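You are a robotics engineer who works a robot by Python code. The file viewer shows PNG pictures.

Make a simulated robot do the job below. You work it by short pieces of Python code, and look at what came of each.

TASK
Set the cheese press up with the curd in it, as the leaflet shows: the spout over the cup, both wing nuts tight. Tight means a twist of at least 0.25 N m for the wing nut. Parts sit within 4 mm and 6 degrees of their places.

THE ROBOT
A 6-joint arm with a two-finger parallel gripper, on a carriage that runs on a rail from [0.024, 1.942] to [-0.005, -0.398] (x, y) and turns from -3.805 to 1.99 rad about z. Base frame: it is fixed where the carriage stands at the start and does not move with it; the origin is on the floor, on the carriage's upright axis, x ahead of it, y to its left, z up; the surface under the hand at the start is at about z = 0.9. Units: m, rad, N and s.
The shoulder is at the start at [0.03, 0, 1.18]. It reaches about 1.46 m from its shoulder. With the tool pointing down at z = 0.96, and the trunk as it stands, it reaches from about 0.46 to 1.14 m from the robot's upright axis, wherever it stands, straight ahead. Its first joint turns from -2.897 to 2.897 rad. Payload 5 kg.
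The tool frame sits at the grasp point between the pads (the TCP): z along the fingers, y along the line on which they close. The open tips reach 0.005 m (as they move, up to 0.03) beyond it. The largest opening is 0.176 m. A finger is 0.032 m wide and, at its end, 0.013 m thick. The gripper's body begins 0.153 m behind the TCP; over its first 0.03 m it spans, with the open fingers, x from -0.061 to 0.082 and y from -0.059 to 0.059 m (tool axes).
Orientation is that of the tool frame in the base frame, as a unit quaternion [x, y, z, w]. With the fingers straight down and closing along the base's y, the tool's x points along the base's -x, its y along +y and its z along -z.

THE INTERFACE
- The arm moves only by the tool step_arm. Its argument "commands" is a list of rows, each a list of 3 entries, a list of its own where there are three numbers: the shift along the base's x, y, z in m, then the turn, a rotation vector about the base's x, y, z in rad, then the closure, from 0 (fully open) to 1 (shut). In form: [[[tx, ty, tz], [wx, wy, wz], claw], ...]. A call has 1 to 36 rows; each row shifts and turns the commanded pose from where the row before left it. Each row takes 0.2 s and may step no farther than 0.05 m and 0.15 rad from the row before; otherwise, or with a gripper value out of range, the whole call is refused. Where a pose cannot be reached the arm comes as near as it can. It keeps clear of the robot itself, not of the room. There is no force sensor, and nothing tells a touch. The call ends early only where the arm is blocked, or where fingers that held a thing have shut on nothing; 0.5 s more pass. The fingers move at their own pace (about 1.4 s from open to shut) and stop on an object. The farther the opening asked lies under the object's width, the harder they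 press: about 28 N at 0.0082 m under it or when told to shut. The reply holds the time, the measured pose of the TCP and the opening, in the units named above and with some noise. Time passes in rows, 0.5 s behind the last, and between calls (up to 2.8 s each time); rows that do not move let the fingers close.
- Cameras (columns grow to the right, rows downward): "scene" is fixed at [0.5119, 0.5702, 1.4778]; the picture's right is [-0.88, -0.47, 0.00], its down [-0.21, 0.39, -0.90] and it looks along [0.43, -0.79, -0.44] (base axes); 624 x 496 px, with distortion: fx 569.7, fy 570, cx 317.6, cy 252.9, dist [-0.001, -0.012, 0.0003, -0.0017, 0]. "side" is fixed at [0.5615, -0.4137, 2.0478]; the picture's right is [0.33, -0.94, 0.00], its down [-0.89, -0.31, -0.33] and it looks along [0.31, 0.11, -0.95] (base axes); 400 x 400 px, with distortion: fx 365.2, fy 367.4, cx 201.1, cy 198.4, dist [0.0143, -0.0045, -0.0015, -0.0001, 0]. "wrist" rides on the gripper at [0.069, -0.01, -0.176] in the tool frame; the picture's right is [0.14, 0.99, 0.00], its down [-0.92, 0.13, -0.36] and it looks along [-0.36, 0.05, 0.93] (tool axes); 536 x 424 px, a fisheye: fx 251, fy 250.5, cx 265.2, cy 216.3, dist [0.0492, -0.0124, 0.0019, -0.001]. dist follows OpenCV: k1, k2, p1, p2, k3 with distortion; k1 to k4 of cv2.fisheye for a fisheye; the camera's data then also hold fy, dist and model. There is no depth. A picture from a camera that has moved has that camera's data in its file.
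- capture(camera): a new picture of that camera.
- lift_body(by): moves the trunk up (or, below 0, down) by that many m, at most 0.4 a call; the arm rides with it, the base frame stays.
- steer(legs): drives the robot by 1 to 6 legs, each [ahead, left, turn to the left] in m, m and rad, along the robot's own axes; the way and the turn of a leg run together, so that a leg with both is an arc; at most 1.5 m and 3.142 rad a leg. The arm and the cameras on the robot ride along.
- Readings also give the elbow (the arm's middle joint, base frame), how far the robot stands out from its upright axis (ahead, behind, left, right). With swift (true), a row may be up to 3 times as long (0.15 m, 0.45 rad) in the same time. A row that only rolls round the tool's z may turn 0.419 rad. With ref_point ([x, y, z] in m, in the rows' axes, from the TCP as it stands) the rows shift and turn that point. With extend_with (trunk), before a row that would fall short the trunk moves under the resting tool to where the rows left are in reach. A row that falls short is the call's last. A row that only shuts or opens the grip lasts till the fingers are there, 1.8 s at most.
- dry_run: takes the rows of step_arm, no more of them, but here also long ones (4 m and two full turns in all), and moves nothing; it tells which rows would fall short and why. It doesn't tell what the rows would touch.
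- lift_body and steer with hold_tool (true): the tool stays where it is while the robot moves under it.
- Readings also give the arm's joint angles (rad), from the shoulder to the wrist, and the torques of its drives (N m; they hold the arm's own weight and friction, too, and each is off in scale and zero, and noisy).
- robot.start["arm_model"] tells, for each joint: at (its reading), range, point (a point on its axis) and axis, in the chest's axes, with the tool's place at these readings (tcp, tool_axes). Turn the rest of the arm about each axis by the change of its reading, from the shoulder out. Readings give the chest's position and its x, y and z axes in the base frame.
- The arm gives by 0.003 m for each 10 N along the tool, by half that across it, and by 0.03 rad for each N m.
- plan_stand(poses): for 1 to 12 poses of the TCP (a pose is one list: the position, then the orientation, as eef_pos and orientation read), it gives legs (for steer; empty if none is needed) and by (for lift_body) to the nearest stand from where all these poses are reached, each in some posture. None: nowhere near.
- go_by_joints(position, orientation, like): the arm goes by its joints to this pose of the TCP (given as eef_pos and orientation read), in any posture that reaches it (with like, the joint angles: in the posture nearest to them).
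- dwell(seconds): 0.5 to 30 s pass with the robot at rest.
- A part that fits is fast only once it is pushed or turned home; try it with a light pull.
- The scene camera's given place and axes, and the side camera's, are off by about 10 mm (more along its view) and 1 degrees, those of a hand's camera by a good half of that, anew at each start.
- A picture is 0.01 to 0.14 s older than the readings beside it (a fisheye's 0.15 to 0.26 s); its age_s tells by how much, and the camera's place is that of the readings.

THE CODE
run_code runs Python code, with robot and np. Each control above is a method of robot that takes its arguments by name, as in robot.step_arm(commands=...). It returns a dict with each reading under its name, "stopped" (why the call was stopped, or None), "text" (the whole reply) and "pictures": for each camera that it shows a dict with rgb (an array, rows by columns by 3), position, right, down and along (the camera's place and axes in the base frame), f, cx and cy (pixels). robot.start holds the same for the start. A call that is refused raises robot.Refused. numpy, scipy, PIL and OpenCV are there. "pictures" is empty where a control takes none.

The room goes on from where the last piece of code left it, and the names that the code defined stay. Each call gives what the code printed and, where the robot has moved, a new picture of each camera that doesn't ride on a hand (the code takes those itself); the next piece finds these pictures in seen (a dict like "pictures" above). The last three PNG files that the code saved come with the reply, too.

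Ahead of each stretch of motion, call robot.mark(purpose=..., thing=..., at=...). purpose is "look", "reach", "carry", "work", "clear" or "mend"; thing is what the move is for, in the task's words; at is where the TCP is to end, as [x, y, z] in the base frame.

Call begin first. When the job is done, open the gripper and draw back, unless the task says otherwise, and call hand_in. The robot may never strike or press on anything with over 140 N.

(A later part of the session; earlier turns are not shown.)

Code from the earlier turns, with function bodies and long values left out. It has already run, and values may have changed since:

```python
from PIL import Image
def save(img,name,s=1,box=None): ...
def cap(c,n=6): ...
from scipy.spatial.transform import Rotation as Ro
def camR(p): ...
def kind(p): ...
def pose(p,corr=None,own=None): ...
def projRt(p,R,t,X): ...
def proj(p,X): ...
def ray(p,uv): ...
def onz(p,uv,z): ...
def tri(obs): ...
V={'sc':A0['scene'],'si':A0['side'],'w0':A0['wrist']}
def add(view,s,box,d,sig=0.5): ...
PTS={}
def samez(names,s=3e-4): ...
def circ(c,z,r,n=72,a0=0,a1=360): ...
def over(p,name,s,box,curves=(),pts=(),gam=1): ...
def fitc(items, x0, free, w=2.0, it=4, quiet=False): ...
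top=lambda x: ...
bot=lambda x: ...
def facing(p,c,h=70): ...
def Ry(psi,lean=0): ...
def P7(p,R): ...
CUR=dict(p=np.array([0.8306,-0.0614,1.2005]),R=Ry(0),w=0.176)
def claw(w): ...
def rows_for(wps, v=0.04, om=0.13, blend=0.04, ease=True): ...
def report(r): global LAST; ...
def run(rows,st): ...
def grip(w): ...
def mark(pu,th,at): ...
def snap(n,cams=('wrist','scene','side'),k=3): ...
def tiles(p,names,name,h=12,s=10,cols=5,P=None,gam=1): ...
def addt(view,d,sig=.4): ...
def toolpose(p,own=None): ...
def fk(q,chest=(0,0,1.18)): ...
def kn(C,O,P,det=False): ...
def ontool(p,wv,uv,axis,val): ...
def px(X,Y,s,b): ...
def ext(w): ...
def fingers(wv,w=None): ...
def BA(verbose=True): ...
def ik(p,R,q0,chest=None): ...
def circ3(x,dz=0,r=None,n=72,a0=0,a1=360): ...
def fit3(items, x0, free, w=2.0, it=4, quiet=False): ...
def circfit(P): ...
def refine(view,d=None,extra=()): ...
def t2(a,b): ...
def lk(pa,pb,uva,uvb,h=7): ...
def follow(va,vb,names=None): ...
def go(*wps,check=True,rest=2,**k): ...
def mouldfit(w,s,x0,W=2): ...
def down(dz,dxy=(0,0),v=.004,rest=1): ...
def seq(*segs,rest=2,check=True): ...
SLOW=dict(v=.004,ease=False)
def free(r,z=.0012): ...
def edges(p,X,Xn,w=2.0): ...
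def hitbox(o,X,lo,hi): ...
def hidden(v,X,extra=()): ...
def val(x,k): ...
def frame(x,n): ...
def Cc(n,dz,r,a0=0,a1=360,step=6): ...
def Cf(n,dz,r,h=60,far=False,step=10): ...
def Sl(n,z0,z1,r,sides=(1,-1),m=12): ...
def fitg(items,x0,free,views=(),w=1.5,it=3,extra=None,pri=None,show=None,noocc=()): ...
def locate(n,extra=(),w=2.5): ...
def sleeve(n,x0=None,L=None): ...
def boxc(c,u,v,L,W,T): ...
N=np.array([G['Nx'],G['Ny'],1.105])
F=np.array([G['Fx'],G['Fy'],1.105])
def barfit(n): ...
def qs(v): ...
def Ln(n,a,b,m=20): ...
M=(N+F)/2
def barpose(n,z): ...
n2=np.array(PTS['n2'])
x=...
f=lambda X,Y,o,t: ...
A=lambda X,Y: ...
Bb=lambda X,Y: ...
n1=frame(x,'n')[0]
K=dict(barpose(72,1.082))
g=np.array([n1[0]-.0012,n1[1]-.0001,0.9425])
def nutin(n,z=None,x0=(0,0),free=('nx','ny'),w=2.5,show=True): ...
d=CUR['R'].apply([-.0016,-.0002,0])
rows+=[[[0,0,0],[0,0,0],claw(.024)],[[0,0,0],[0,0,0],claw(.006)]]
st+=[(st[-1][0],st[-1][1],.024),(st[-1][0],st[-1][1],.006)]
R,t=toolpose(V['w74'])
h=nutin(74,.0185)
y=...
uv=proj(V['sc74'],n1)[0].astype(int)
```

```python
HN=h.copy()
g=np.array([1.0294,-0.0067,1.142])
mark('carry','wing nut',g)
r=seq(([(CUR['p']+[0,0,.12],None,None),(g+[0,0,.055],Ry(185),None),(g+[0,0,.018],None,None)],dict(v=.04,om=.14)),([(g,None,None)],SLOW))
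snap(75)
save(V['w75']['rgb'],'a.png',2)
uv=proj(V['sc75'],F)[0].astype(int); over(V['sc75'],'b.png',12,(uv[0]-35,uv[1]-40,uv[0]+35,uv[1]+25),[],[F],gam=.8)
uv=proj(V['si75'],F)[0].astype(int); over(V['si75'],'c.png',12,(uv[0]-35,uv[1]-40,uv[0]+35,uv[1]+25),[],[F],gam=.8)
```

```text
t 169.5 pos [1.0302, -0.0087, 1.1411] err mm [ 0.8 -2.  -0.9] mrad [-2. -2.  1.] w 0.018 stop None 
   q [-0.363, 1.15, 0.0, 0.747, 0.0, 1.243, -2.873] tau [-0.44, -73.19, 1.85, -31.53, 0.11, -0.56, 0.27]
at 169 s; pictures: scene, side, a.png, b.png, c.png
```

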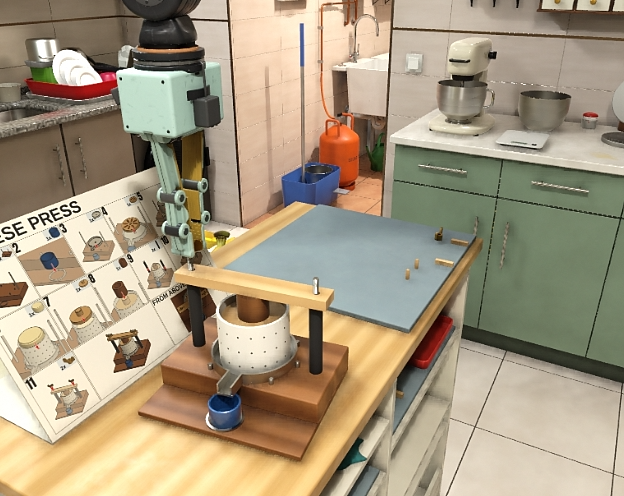

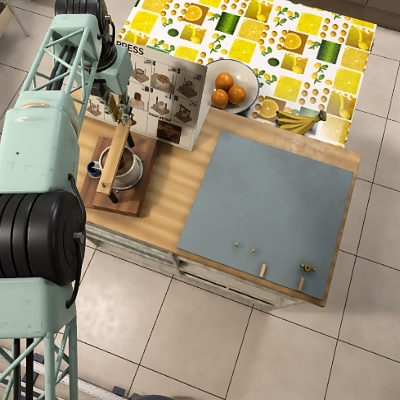

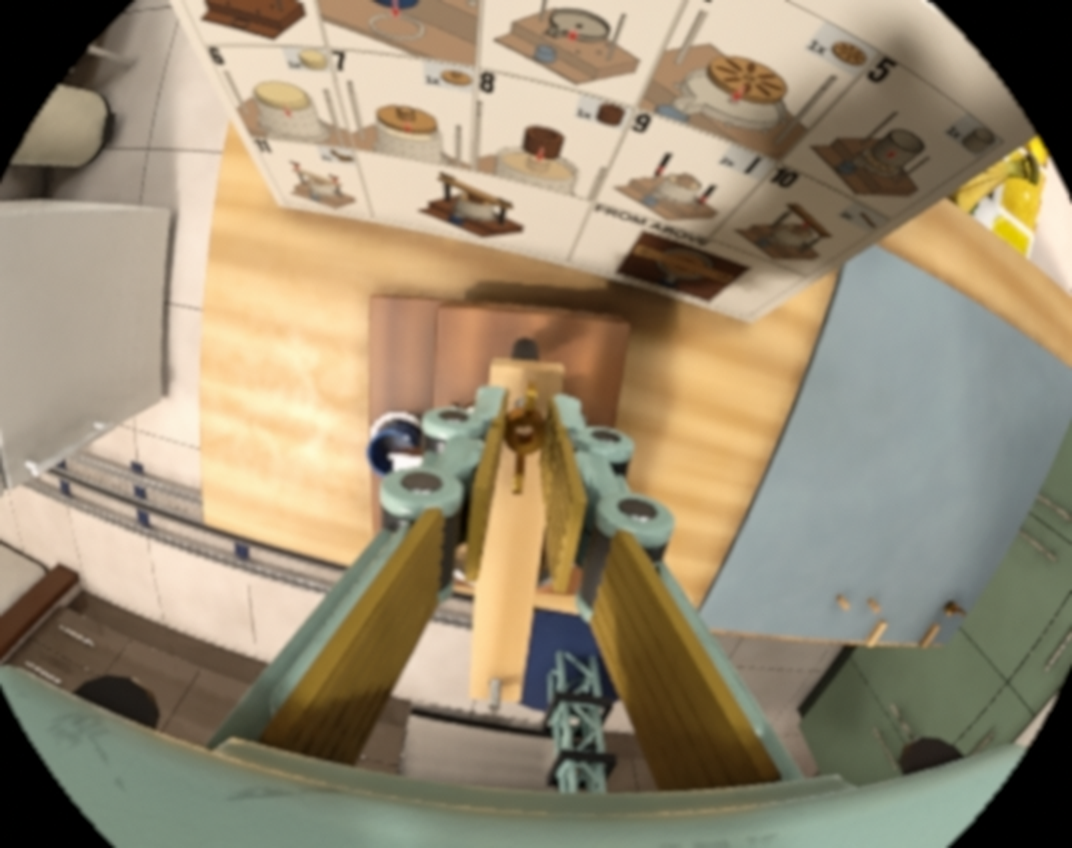

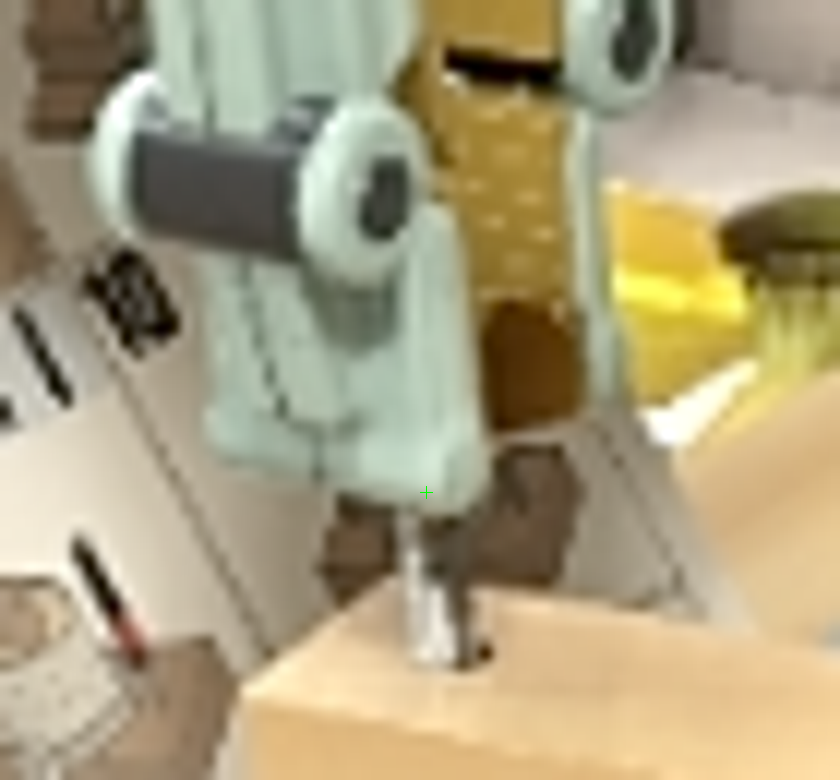

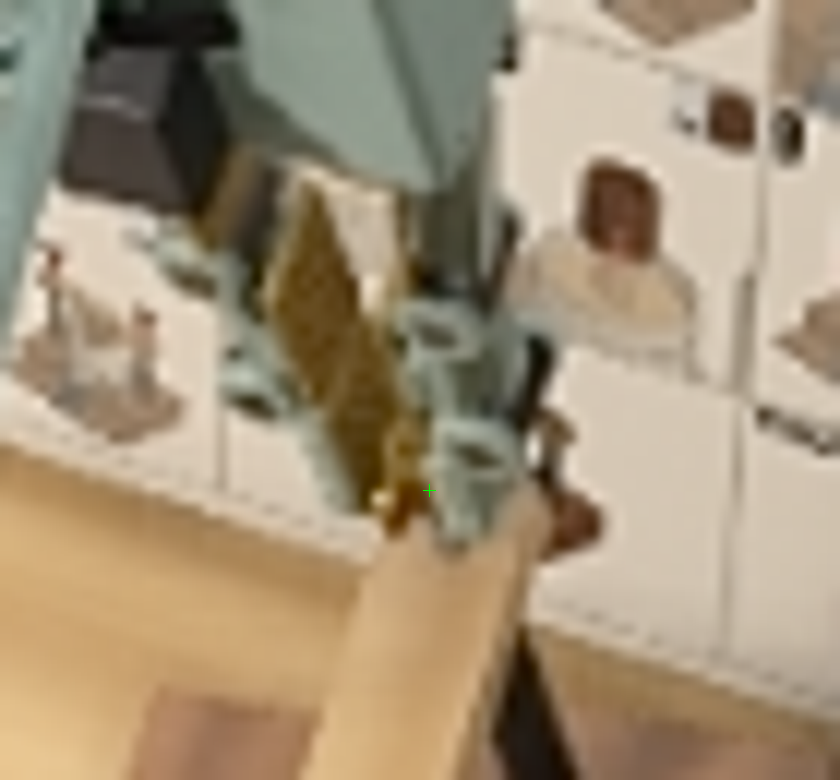

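```python
NUT=[([-.025,-.004,.008],[.025,.004,.034]),([-.0105,-.0105,.017],[.0105,.0105,.034])]
barW=[Ln('k',(-.97,1,0),(.8,1,0),30),Ln('k',(-.97,-1,0),(.8,-1,0),30),Ln('k',(.82,1,0),(.985,1,0),12),Ln('k',(.82,-1,0),(.985,-1,0),12),Ln('k',(-1,-.85,0),(-1,.85,0),16),Ln('k',(1,-.85,0),(1,.85,0),16)]
def locbar(n,other='N',w=2.5,ex=NUT):
    v='w%d'%n; V[v]['own']=np.zeros(6)
    fitg([(v,f) for f in barW]+[(v,Sl(other,-.02,-.002,.004))],K,[],[v],w=w,it=4,extra={v:ex}); R,t=toolpose(V[v]); print('tool',t,'-cmd',((t-V[v]['cmd']['p'])*1e3).round(2),'own',V[v]['own']); return R,t
R,t=locbar(75)
def hub(n,z=.0185,x0=(-.0006,0)):
    v='w%d'%n; R,t=toolpose(V[v]); c=t+R@[x0[0],x0[1],z]
    y=fitg([(v,Cc('n',0,.009,step=8))],dict(nx=c[0],ny=c[1],nz=c[2]),['nx','ny'],w=1.5,noocc=range(9)); return (frame(y,'n')[0]-t)@R
print(hub(75),HN)
b=t+R@(HN+[0,0,.014]); print('nut bottom - F',(b-F)*1e3)
y=dict(K,**dict(zip(['nx','ny','nz'],t+R@HN)))
over(V['w75'],'a.png',12,(222,160,302,250),[f(K,None)[0] for f in barW]+[Cc('n',0,.0043,step=20)(y,None)[0],Cc('n',0,.009,step=15)(y,None)[0],Cc('F',-.023,.004,step=30)(y,None)[0]],[F],gam=.7)
over(V['w75'],'b.png',8,(207,280,287,370),[f(K,None)[0] for f in barW],[N],gam=.9)
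print({k:np.round(v,3) for k,v in PTS.items()})
```

```text
[('w75', 15, 0.1), ('w75', 5, 0.19), ('w75', 6, 0.15), ('w75', 1, 0.57), ('w75', 16, 0.12), ('w75', 13, 0.19)]
tool [ 1.0285 -0.0085  1.1449] -cmd [-0.93 -1.8   2.86] own [-0.0013  0.0016  0.0015  0.0003  0.0006 -0.0002]
nx=1028.04(0.10) ny=-8.58(0.11)
    [('w75', 35, 0.19)]
[-0.0005  0.      0.0185] [-0.0006 -0.0001  0.0185]
nut bottom - F [-1.8743 -1.2574  7.3546]
{'Fb': array([ 1.03 , -0.008,  0.947]), 'Ft': array([ 1.03 , -0.007,  1.105]), 'Nb': array([ 0.832, -0.034,  0.947]), 'Nt': array([ 0.832, -0.034,  1.105]), 'block': array([ 1.008, -0.23 ,  0.938]), 'cFL': array([1.047, 0.063, 0.947]), 'cFR': array([ 1.066, -0.08 ,  0.947]), 'cNL': array([0.796, 0.029, 0.947]), 'cNR': array([ 0.816, -0.114,  0.947]), 'cup': array([ 0.923, -0.17 ,  0.929]), 'curd': array([ 1.074, -0.426,  0.958]), 'drain': array([ 0.923, -0.533,  0.923]), 'h1': array([ 0.782, -0.497,  0.936]), 'h2': array([ 0.78 , -0.697,  0.936]), 'knob': array([ 0.817, -0.315,  0.946]), 'lFL': array([1.039, 0.127, 0.909]), 'lNL': array([0.787, 0.092, 0.908]), 'mat1': array([ 0.764, -0.264,  0.907]), 'mat2': array([ 1.201, -0.269,  0.907]), 'mould': array([ 0.927, -0.675,  0.994]), 'n1': array([ 0.975, -0.431,  0.924]), 'n2': array([ 0.833, -0.663,  0.923]), 'pF': array([ 1.001, -0.012,  0.957]), 'pFL': array([0.974, 0.035, 0.957]), 'pFR': array([ 0.987, -0.064,  0.957]), 'pN': array([ 0.861, -0.031,  0.957]), 'pNL': array([0.875, 0.022, 0.957]), 'pNR': array([ 0.888, -0.077,  0.957]), 'ring': array([0.917, 0.08 , 0.912]), 's1': array([ 0.831, -0.438,  1.028]), 's2': array([ 0.83 , -0.493,  1.028]), 'traypin': array([ 1.108, -0.682,  0.919]), 'k0ml': array([ 0.814, -0.168,  1.24 ]), 'k0mu': array([ 0.815, -0.169,  1.29 ]), 'k0pl': array([0.814, 0.045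, 1.24 ]), 'k0pu': array([0.814, 0.046, 1.29 ]), 'k1ml': array([ 0.867, -0.164,  1.055]), 'k1mu': array([ 0.866, -0.165,  1.105]), 'k1pl': array([ 0.982, -0.149,  1.056]), 'k1pu': array([ 0.983, -0.149,  1.106]), 'k4ml': array([0.879, 0.092, 0.977]), 'k4mu': array([0.878, 0.092, 1.027]), 'k4pl': array([0.96 , 0.103, 0.977]), 'k4pu': array([0.961, 0.103, 1.027])}
at 169 s; pictures: a.png, b.png
```

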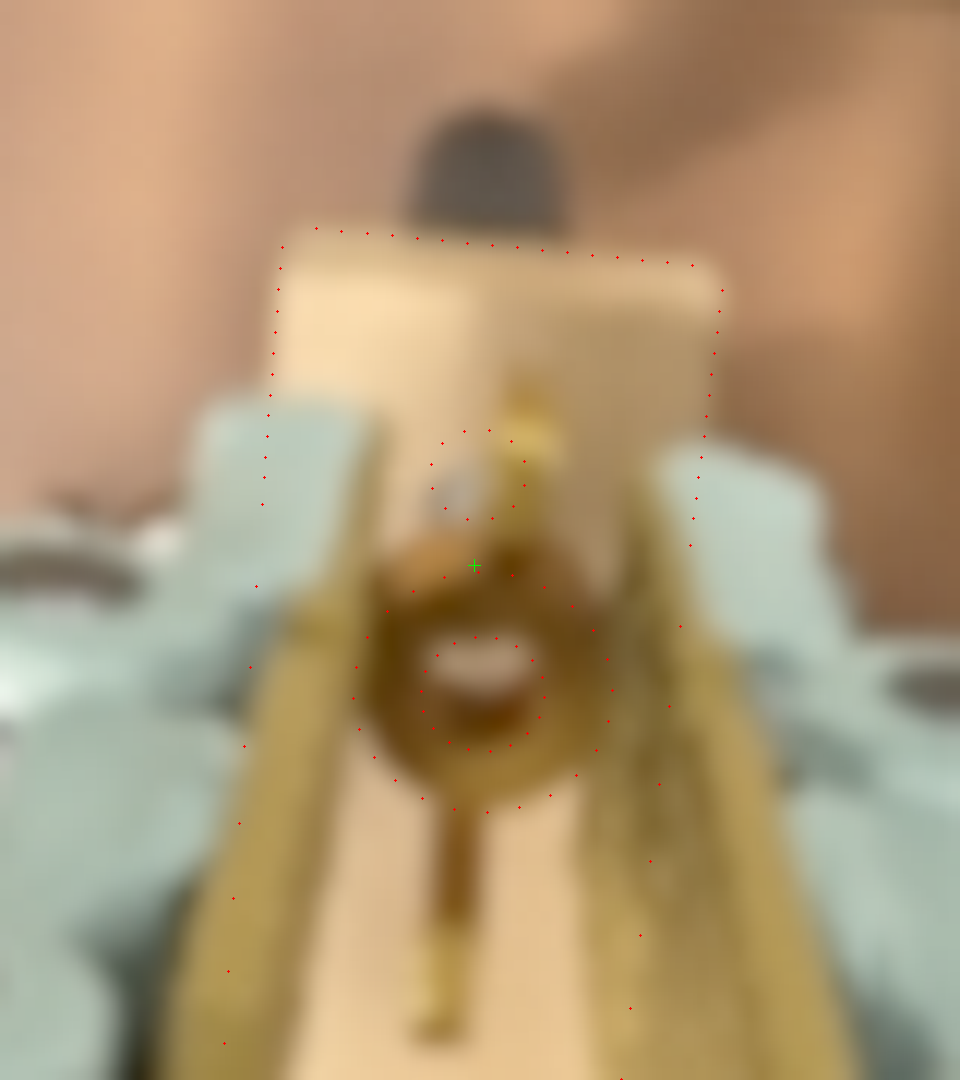

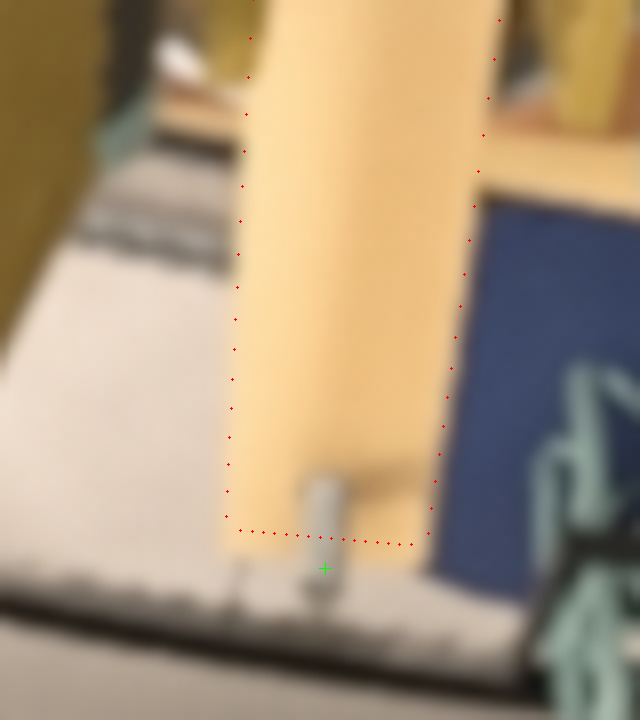

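```python
def Lw(a,b,u0=.05,u1=.95,m=20):
    a=np.array(a);b=np.array(b);d=(b-a)/np.linalg.norm(b-a); X=a+np.linspace(u0,u1,m)[:,None]*(b-a)
    return lambda x,o:(X,X+d*.001)
def baritems(v):
    o=pose(V[v])[1]; q=Ro.from_euler('z',-7.585,degrees=True).apply(o-M); it=[]
    for s in(1,-1):
        z=-1 if s*q[1]>.018 else 0
        it+=[Ln('k',(-.8,s,z),(.8,s,z),40),Ln('k',(.82,s,z),(.985,s,z),12),Ln('k',(-.985,s,z),(-.82,s,z),12)]
        z=-1 if s*q[0]>.12 else 0
        it+=[Ln('k',(s,-.85,z),(s,.85,z),16)]
    return it
def locbar(n,w=2.5,ex=NUT,more=()):
    v='w%d'%n; V[v]['own']=np.zeros(6)
    fitg([(v,f) for f in baritems(v)+list(more)],K,[],[v],w=w,it=4,extra={v:ex}); R,t=toolpose(V[v]); print('tool',t,'-cmd',((t-V[v]['cmd']['p'])*1e3).round(2),'own',V[v]['own']); return R,t
R,t=locbar(75); print('nut bottom - F',(t+R@(HN+[0,0,.014])-F)*1e3)
baseF=[Lw(PTS['cFL'],PTS['cFR']),Lw(PTS['cFR'],PTS['cNR'],.03,.4),Lw(PTS['cFL'],PTS['cNL'],.03,.35)]
R,t=locbar(75,more=baseF); print('nut bottom - F',(t+R@(HN+[0,0,.014])-F)*1e3)
y=dict(K,**dict(zip(['nx','ny','nz'],t+R@HN)))
cv=[f(K,None)[0] for f in baritems('w75')+baseF]+[Cc('n',0,.0043,step=20)(y,None)[0],Cc('n',-.014,.0043,step=20)(y,None)[0],Cc('n',0,.009,step=15)(y,None)[0],Cc('F',-.023,.004,step=30)(y,None)[0],Cc('F',-.158,.009,step=30)(y,None)[0]]
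over(V['w75'],'a.png',9,(205,140,325,250),cv,[F],gam=.7)
over(V['w75'],'b.png',8,(207,280,287,370),cv,[N],gam=.9)
def wingc(R,t,h,ang=0):
    C=[]
    for s in(1,-1):
        c=np.array([[.009,0,0],[.0135,0,-.0095],[.0232,0,-.0095],[.0232,0,.002],[.009,0,.012]])*[s,1,1]
        C.append((np.concatenate([np.linspace(c[i],c[i+1],6) for i in range(4)])@Ro.from_euler('z',ang,degrees=True).as_matrix().T+h)@R.T+t)
    return C
uv=proj(V['sc75'],F)[0].astype(int); over(V['sc75'],'c.png',12,(uv[0]-35,uv[1]-40,uv[0]+35,uv[1]+25),fingers('w75')+wingc(R,t,HN),[F],gam=.8)
```

```text
[('w75', 3, 0.69), ('w75', 16, 0.12), ('w75', 19, 0.09), ('w75', 4, 0.12), ('w75', 12, 0.08), ('w75', 8, 0.08)]
tool [ 1.0316 -0.0085  1.1424] -cmd [ 2.18 -1.75  0.37] own [ 0.0016  0.0017 -0.0009  0.0004 -0.0006  0.0002]
nut bottom - F [ 1.2751 -1.2088  4.8704]

    [('w75', 3, 0.48), ('w75', 16, 0.12), ('w75', 19, 0.1), ('w75', 4, 0.18), ('w75', 12, 0.12), ('w75', 8, 0.06), ('w75', 10, 0.76), ('w75', 13, 0.1), ('w75', 14, 0.27)]
tool [ 1.0315 -0.0083  1.1422] -cmd [ 2.09 -1.65  0.21] own [ 0.0016  0.0017 -0.0011  0.0015 -0.      0.001 ]
nut bottom - F [ 1.1604 -1.0703  4.7098]
at 169 s; pictures: a.png, b.png, c.png
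```

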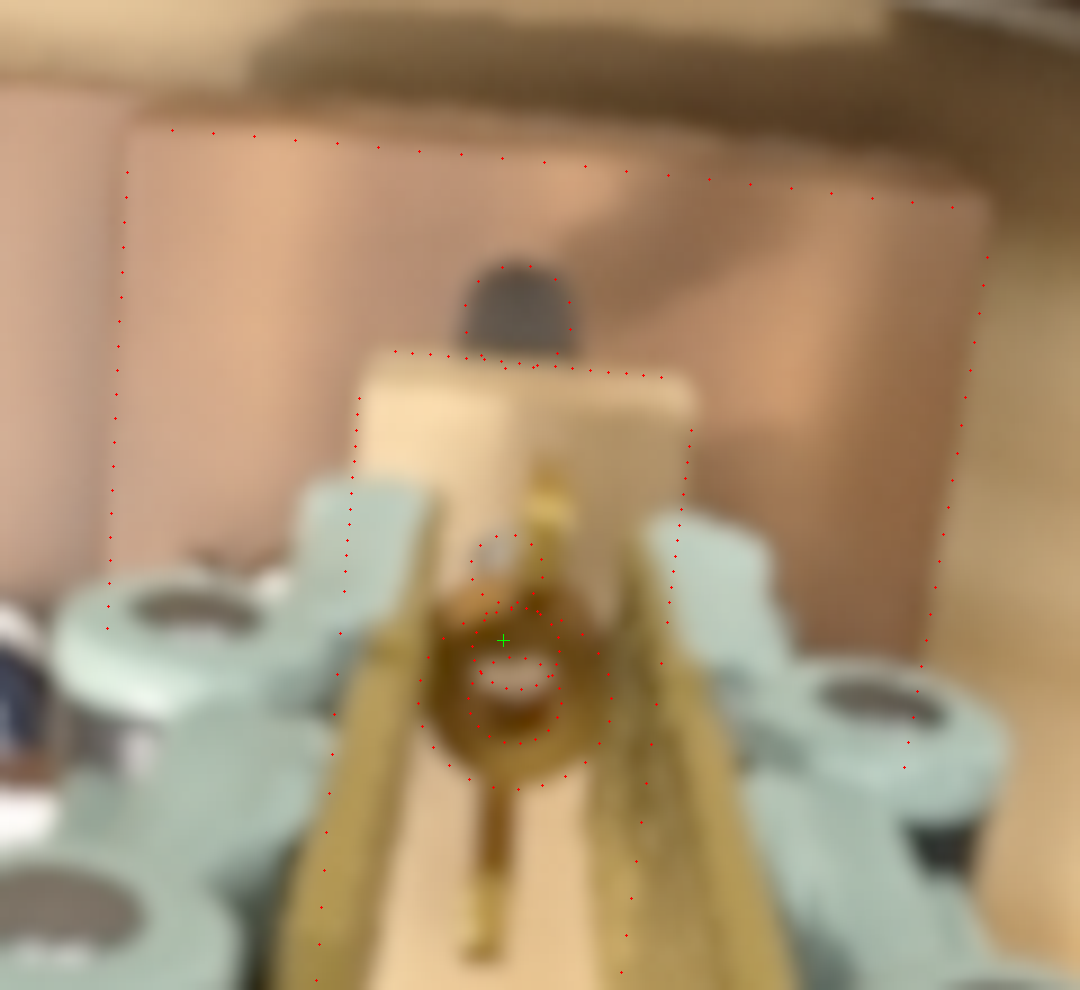

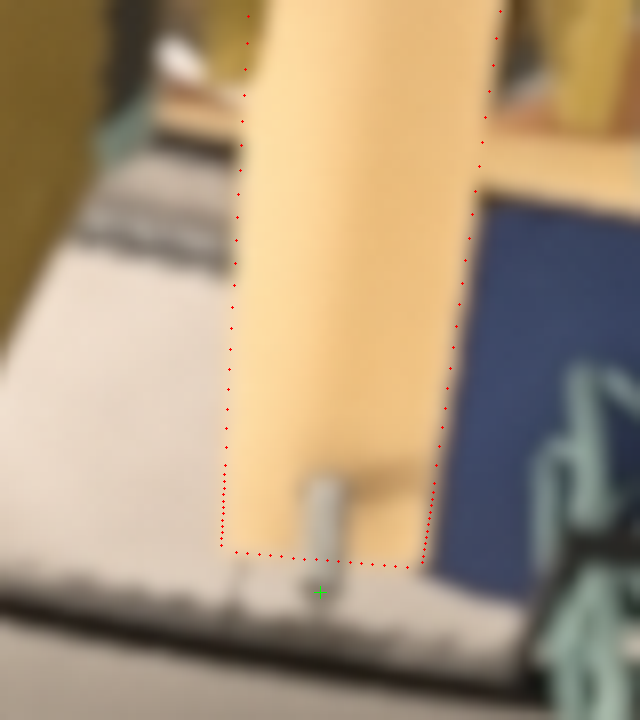

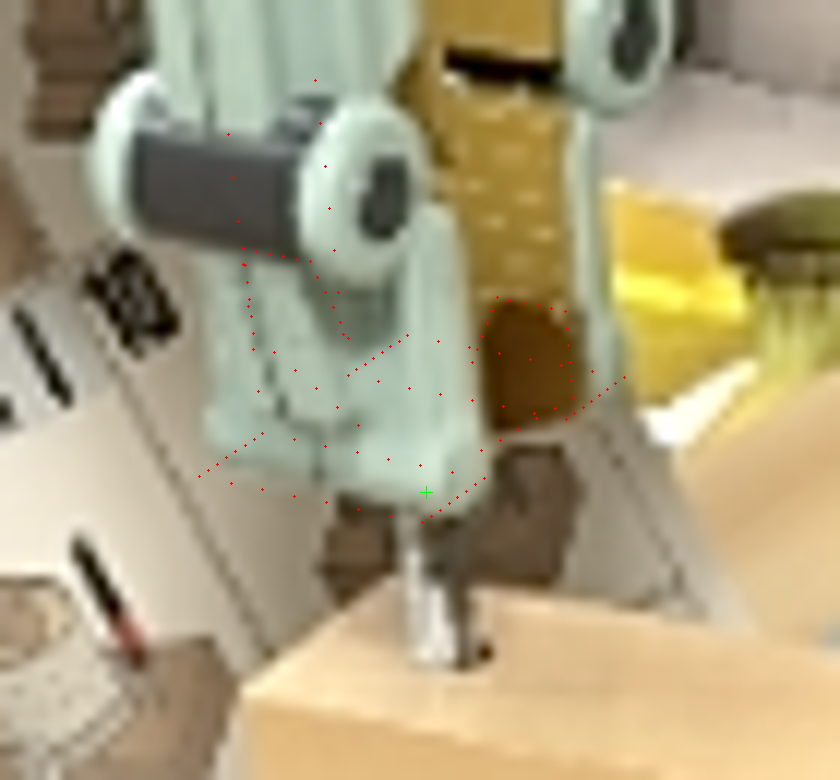

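```python
mark('carry','wing nut',[1.0304,-0.0072,1.139])
r=down(.003,(-.0008,.0006),v=.002,rest=2)
snap(76)
R,t=locbar(76); print('nut bottom - F',(t+R@(HN+[0,0,.014])-F)*1e3); print(hub(76))
def shown(n,P,h,R,t):
    y=dict(K,**dict(zip(['nx','ny','nz'],t+R@h))); y.update(px=P[0],py=P[1],pz=P[2])
    cv=[f(K,None)[0] for f in baritems('w%d'%n)]+[Cc('n',0,.009,step=15)(y,None)[0],Cc('p',-.023,.004,step=30)(y,None)[0]]
    a=over(V['w%d'%n],None,9,(222,165,302,250),cv,[P],gam=.7)
    uv=proj(V['sc%d'%n],P)[0].astype(int); b=over(V['sc%d'%n],None,9,(uv[0]-40,uv[1]-45,uv[0]+40,uv[1]+40),wingc(R,t,h),[P],gam=.8)
    Image.fromarray(np.hstack([a,b])).save('a.png')
shown(76,F,HN,R,t)
```

```text
t 170.3 pos [1.028, -0.0074, 1.1375] err mm [-0.6 -1.3 -1.5] mrad [-2. -2.  1.] w 0.018 stop None 
   q [-0.365, 1.15, 0.0, 0.756, 0.0, 1.234, -2.871] tau [-0.94, -73.95, 2.07, -30.51, -0.25, -0.61, 0.35]

    [('w76', 3, 0.53), ('w76', 16, 0.11), ('w76', 17, 0.09), ('w76', 4, 0.27), ('w76', 12, 0.04), ('w76', 10, 0.18)]
tool [ 1.0303 -0.0075  1.1388] -cmd [ 1.66 -1.38 -0.23] own [ 0.002   0.0007 -0.0007  0.0002 -0.0007  0.0003]
nut bottom - F [-0.1096 -0.1669  1.2678]
nx=1029.74(0.11) ny=-7.57(0.11)
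    [('w76', 36, 0.23)]
[-0.0006  0.0001  0.0185]
at 170 s; pictures: scene, side, a.png
```

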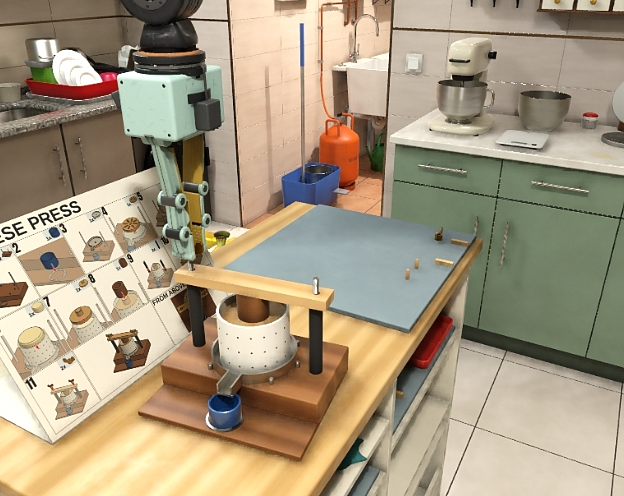

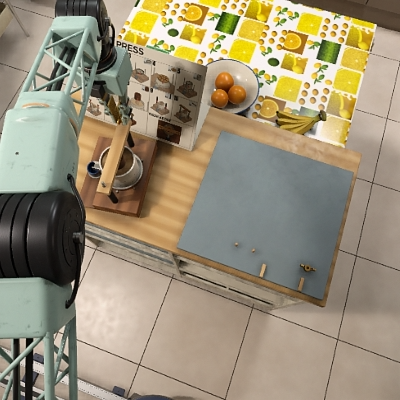

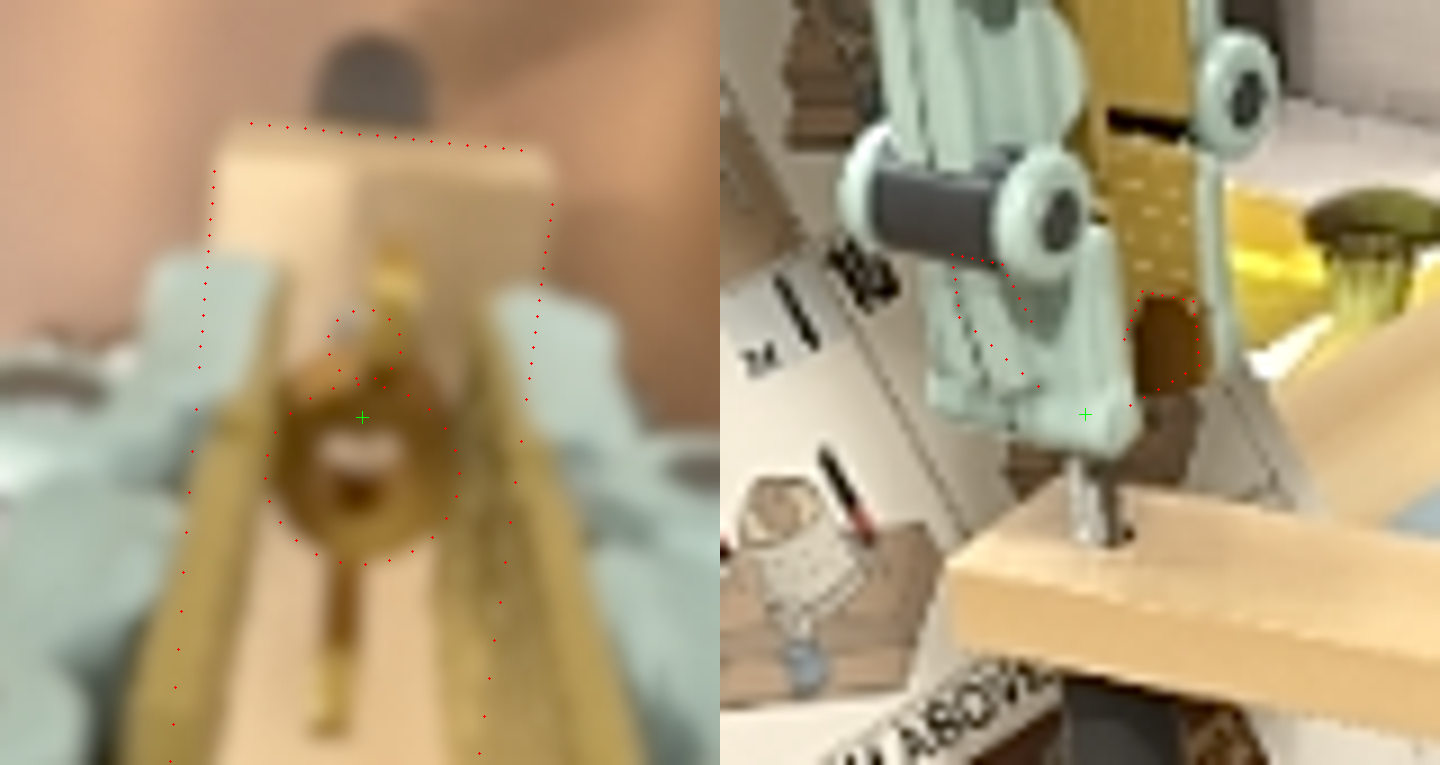

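```python
mark('carry','wing nut',[1.0304,-0.0072,1.133])
r=down(.006,(.0003,-.0001),v=.002,rest=1)
snap(77)
R,t=locbar(77); h=hub(77); print(h,'nut bottom - F',(t+R@(HN+[0,0,.014])-F)*1e3)
shown(77,F,HN,R,t)
```

```text
t 171.5 pos [1.0288, -0.0072, 1.1317] err mm [-0.1 -1.  -1.3] mrad [-2. -2.  1.] w 0.018 stop None 
   q [-0.365, 1.155, 0.0, 0.757, 0.0, 1.227, -2.871] tau [-1.0, -75.63, 3.38, -32.01, -0.07, -0.1, 0.22]

    [('w77', 2, 0.08), ('w77', 16, 0.15), ('w77', 17, 0.1), ('w77', 3, 0.1), ('w77', 12, 0.05), ('w77', 7, 0.11)]
tool [ 1.0306 -0.0073  1.1323] -cmd [ 1.74 -1.11 -0.71] own [ 0.0013  0.0004 -0.0009  0.0001 -0.0005  0.0002]
nx=1030.12(0.10) ny=-7.42(0.11)
    [('w77', 36, 0.18)]
[-0.0006  0.0001  0.0185] nut bottom - F [ 0.3286 -0.0197 -5.2169]
at 171 s; pictures: scene, side, a.png
```

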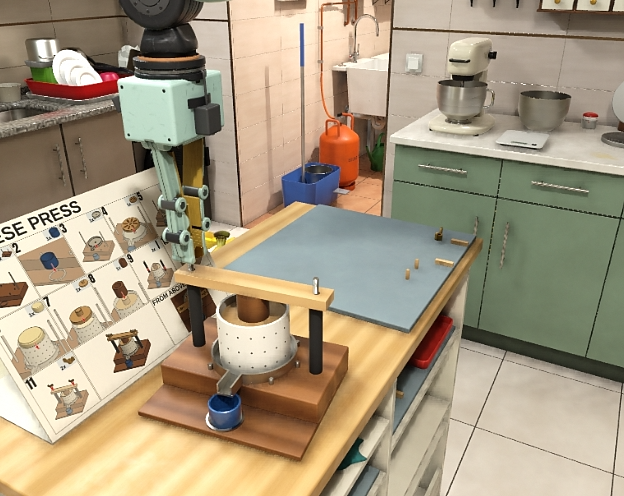

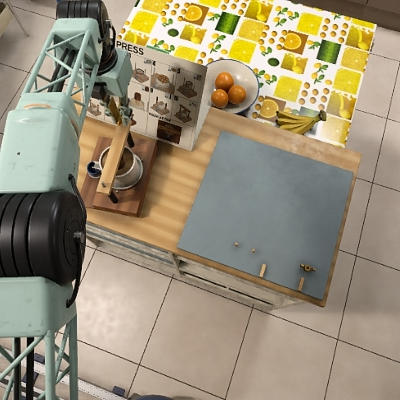

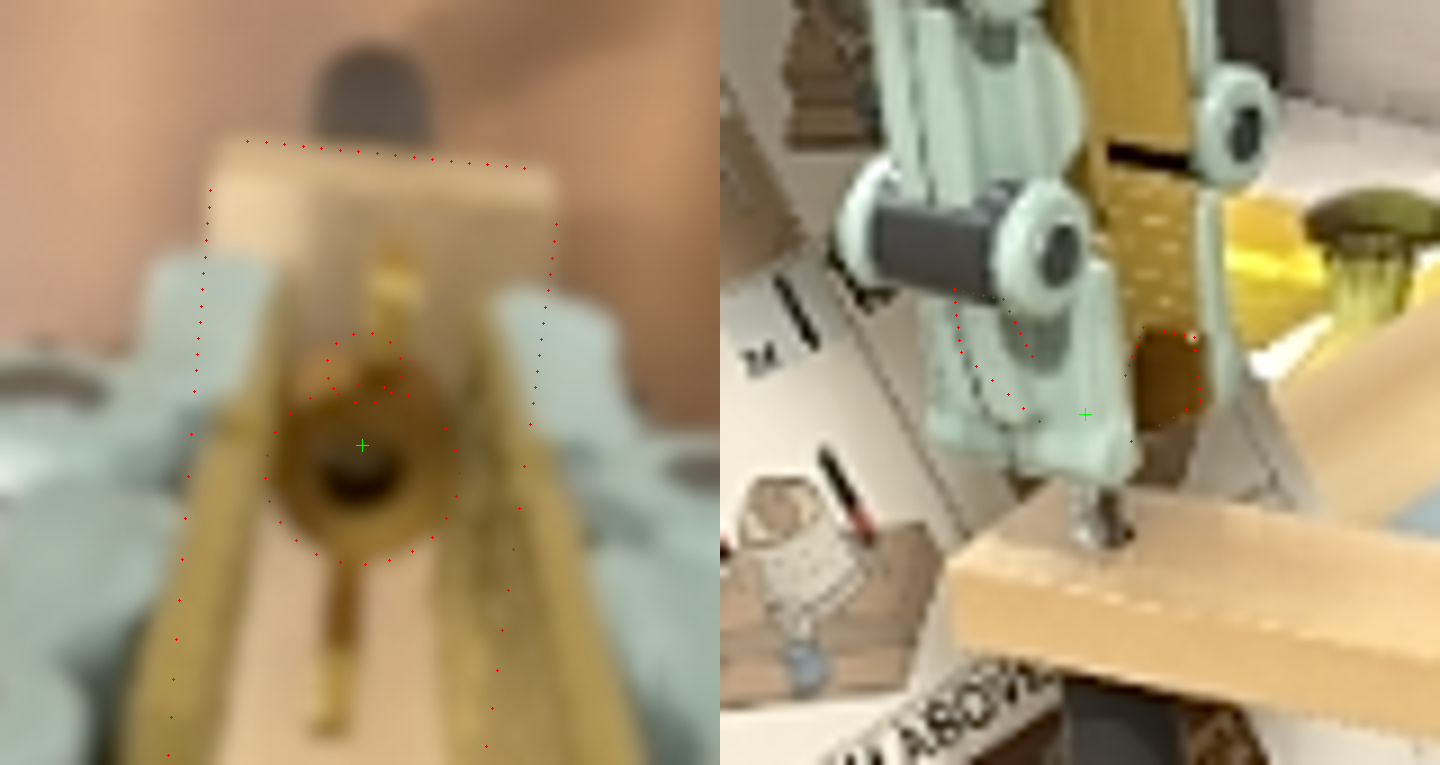

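```python
mark('carry','wing nut',[1.0304,-0.0072,1.120])
for i in range(3):
    r=down(.005,(0,0),v=.0025,rest=0)
    if r['joint torques'][1]>-70 or r['eef_pos'][2]-CUR['p'][2]>.001: break
snap(78)
R,t=locbar(78); h=hub(78); print(h,'nut bottom - F',(t+R@(HN+[0,0,.014])-F)*1e3)
shown(78,F,HN,R,t)
```

```text
t 172.2 pos [1.0291, -0.0068, 1.1266] err mm [ 0.2 -0.6 -1.4] mrad [-2. -2.  1.] w 0.018 stop None 
   q [-0.365, 1.159, 0.0, 0.757, 0.0, 1.223, -2.871] tau [-1.41, -76.71, 2.31, -29.97, -0.08, -0.41, 0.54]
t 172.8 pos [1.0288, -0.0076, 1.1227] err mm [-0.1 -1.4 -0.3] mrad [-2. -2.  1.] w 0.018 stop None 
   q [-0.365, 1.162, 0.0, 0.761, 0.0, 1.218, -2.871] tau [-1.72, -77.9, 1.05, -31.87, -0.08, -0.37, 0.54]
t 173.4 pos [1.0293, -0.0059, 1.1185] err mm [0.4 0.3 0.5] mrad [ 4. -6.  1.] w 0.018 stop None 
   q [-0.363, 1.162, 0.0, 0.768, 0.002, 1.204, -2.873] tau [-0.66, -72.62, 2.35, -27.68, -0.21, 0.36, 0.34]

    [('w78', 11, 0.14), ('w78', 16, 0.1), ('w78', 1, 0.15), ('w78', 12, 0.23), ('w78', 12, 0.07)]
tool [ 1.0307 -0.0071  1.1185] -cmd [ 1.75 -0.94  0.48] own [ 0.0008  0.0007 -0.0005  0.0002 -0.0003 -0.0002]
nx=1030.29(0.12) ny=-7.00(0.12)
    [('w78', 32, 0.25)]
[-0.0004 -0.0001  0.0185] nut bottom - F [  0.364    0.2793 -19.0214]
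at 173 s; pictures: scene, side, a.png
```

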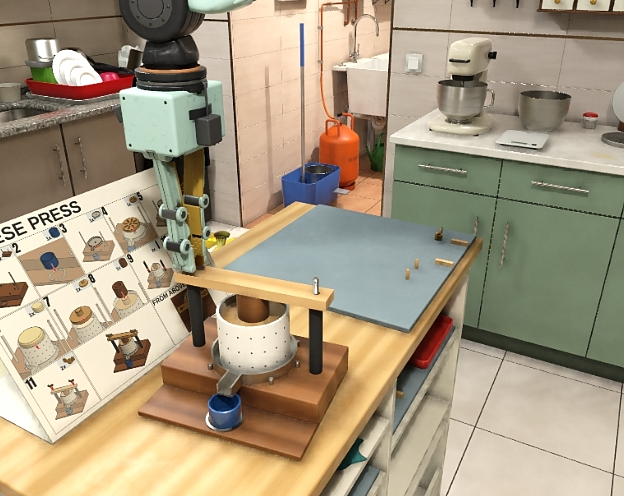

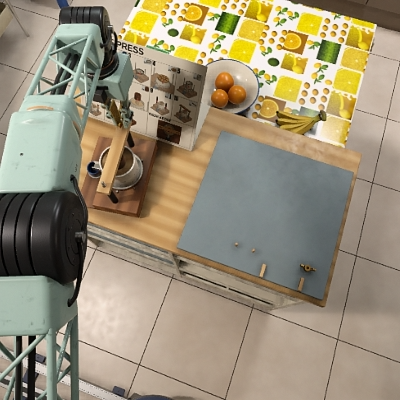

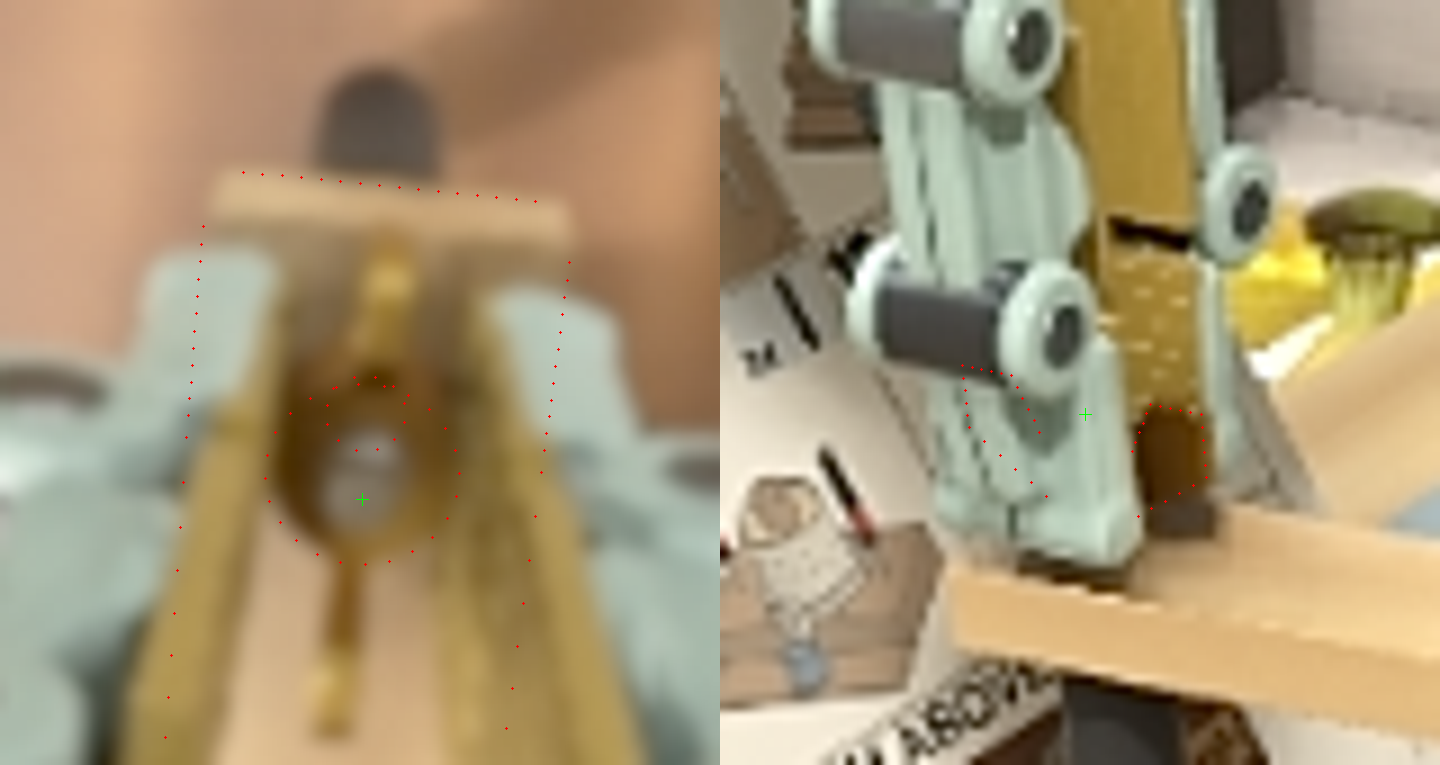

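```python
PSI=185.
def turn(deg,dz=0,hxy=(0,0),dxy=(0,0),om=.3,rest=0,quiet=False):
    global PSI
    n=int(np.ceil(abs(np.radians(deg))/om)); p0=CUR['p'].copy(); R0_=CUR['R']; hv=np.array([hxy[0],hxy[1],0.]); c=p0+R0_.apply(hv); rows=[]; pp=p0
    for i in range(1,n+1):
        R_=Ry(PSI-deg*i/n); p=c-R_.apply(hv)+np.array([dxy[0],dxy[1],-dz])*i/n
        rows.append([(p-pp).tolist(),[0,0,-np.radians(deg)/n],claw(CUR['w'])]); pp=p
    rows+=[[[0,0,0],[0,0,0],claw(CUR['w'])]]*rest
    r=robot.step_arm(commands=rows,swift=bool(abs(np.radians(deg))/n>.149)); PSI-=deg; CUR.update(p=pp,R=Ry(PSI)); report(r)
    if r['stopped']: print(r['text']); raise RuntimeError('stopped')
    return r
c=robot.capture(camera='wrist'); print([k for k in c])
mark('work','wing nut',CUR['p'])
r=turn(90,.0004,(-.0005,0),om=.27,rest=1)
snap(79)
R,t=locbar(79); h=hub(79); print(h,'nut bottom - F',(t+R@(HN+[0,0,.014])-F)*1e3)
shown(79,F,HN,R,t)
```

```text
['stopped', 'text', 'taken', 'pictures']
t 175.0 pos [1.0293, -0.0059, 1.1181] err mm [0.9 0.8 0.5] mrad [ 3. -3. -1.] w 0.018 stop None 
   q [-0.363, 1.166, 0.0, 0.759, 0.002, 1.213, -1.3] tau [3.71, -72.34, 2.6, -28.89, -1.03, 1.3, 0.4]

    [('w79', 10, 0.31), ('w79', 19, 0.54), ('w79', 2, 0.33), ('w79', 14, 0.13)]
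tool [ 1.0295 -0.009   1.1181] -cmd [ 1.07 -2.3   0.52] own [ 0.0003 -0.0016 -0.001  -0.0004 -0.0002  0.0004]
nx=1029.50(0.09) ny=-8.48(0.11)
    [('w79', 35, 0.21)]
[-0.0005 -0.      0.0185] nut bottom - F [ -0.314   -1.1359 -19.3799]
at 175 s; pictures: scene, side, a.png
```

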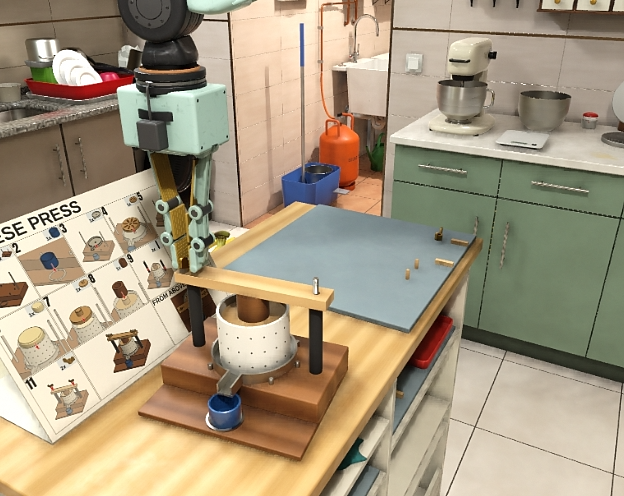

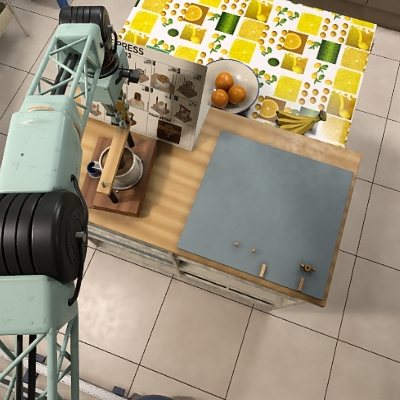

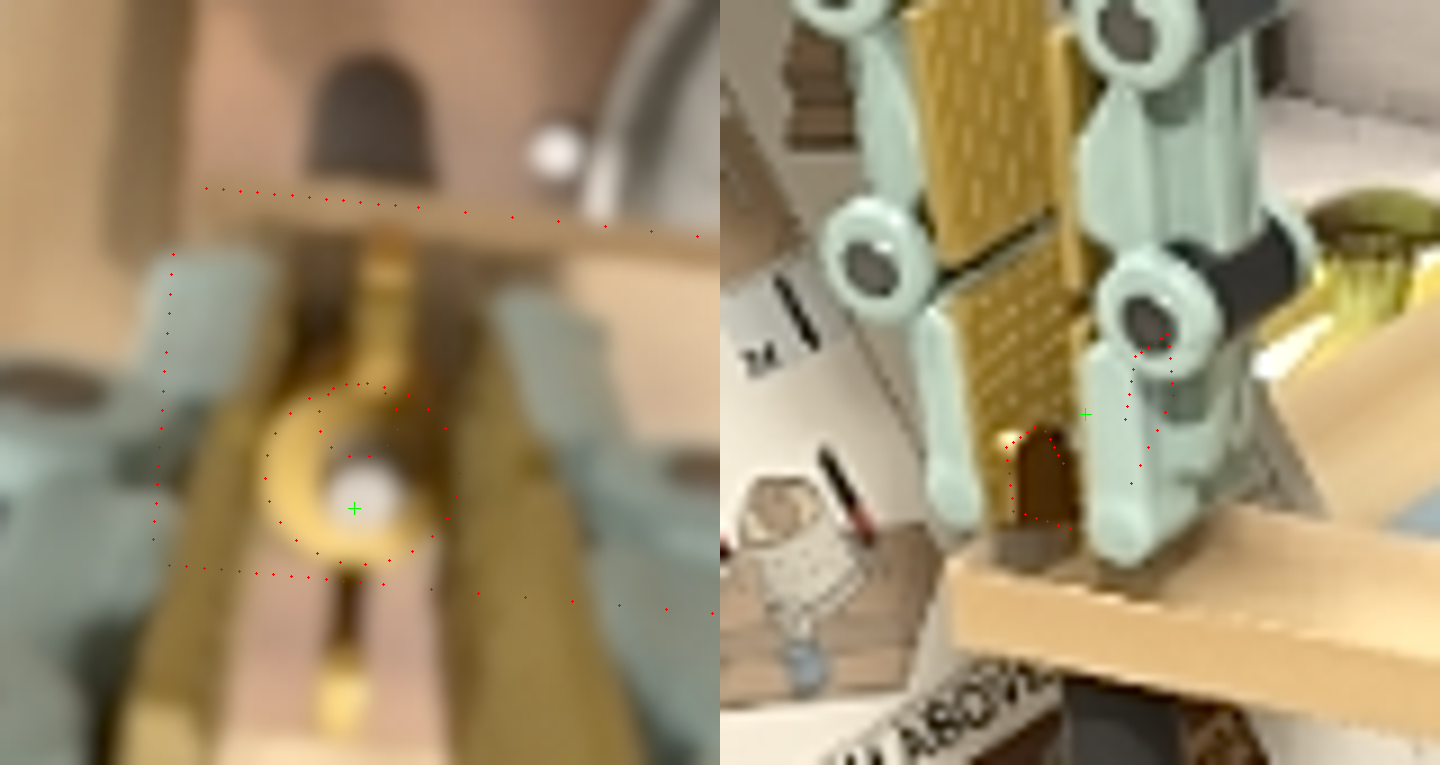

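```python
mark('work','wing nut',CUR['p']+[.0009,.0012,-.0004])
r=turn(120,.0004,(0,0),(.0009,.0012),om=.3,rest=1)
snap(80)
R,t=locbar(80); h=hub(80); print(h,'nut bottom - F',(t+R@(HN+[0,0,.014])-F)*1e3)
shown(80,F,HN,R,t)
```

```text
t 177.0 pos [1.0302, -0.0079, 1.1166] err mm [ 0.9 -2.4 -0.6] mrad [-4. -1. -1.] w 0.018 stop None 
   q [-0.367, 1.168, 0.0, 0.757, -0.003, 1.215, 0.801] tau [-1.82, -72.09, 2.5, -30.41, 0.04, -0.52, 0.55]

    [('w80', 38, 0.26), ('w80', 4, 0.49), ('w80', 35, 0.1), ('w80', 12, 0.14)]
tool [ 1.0293 -0.0058  1.1207] -cmd [-0.07 -0.31  3.51] own [-0.0002  0.0013  0.0029  0.0003  0.0005  0.0004]
nx=1029.79(0.14) ny=-6.32(0.10)
    [('w80', 30, 0.23)]
[-0.0006 -0.0002  0.0185] nut bottom - F [ -0.0516   1.0136 -16.7937]
at 177 s; pictures: scene, side, a.png
```

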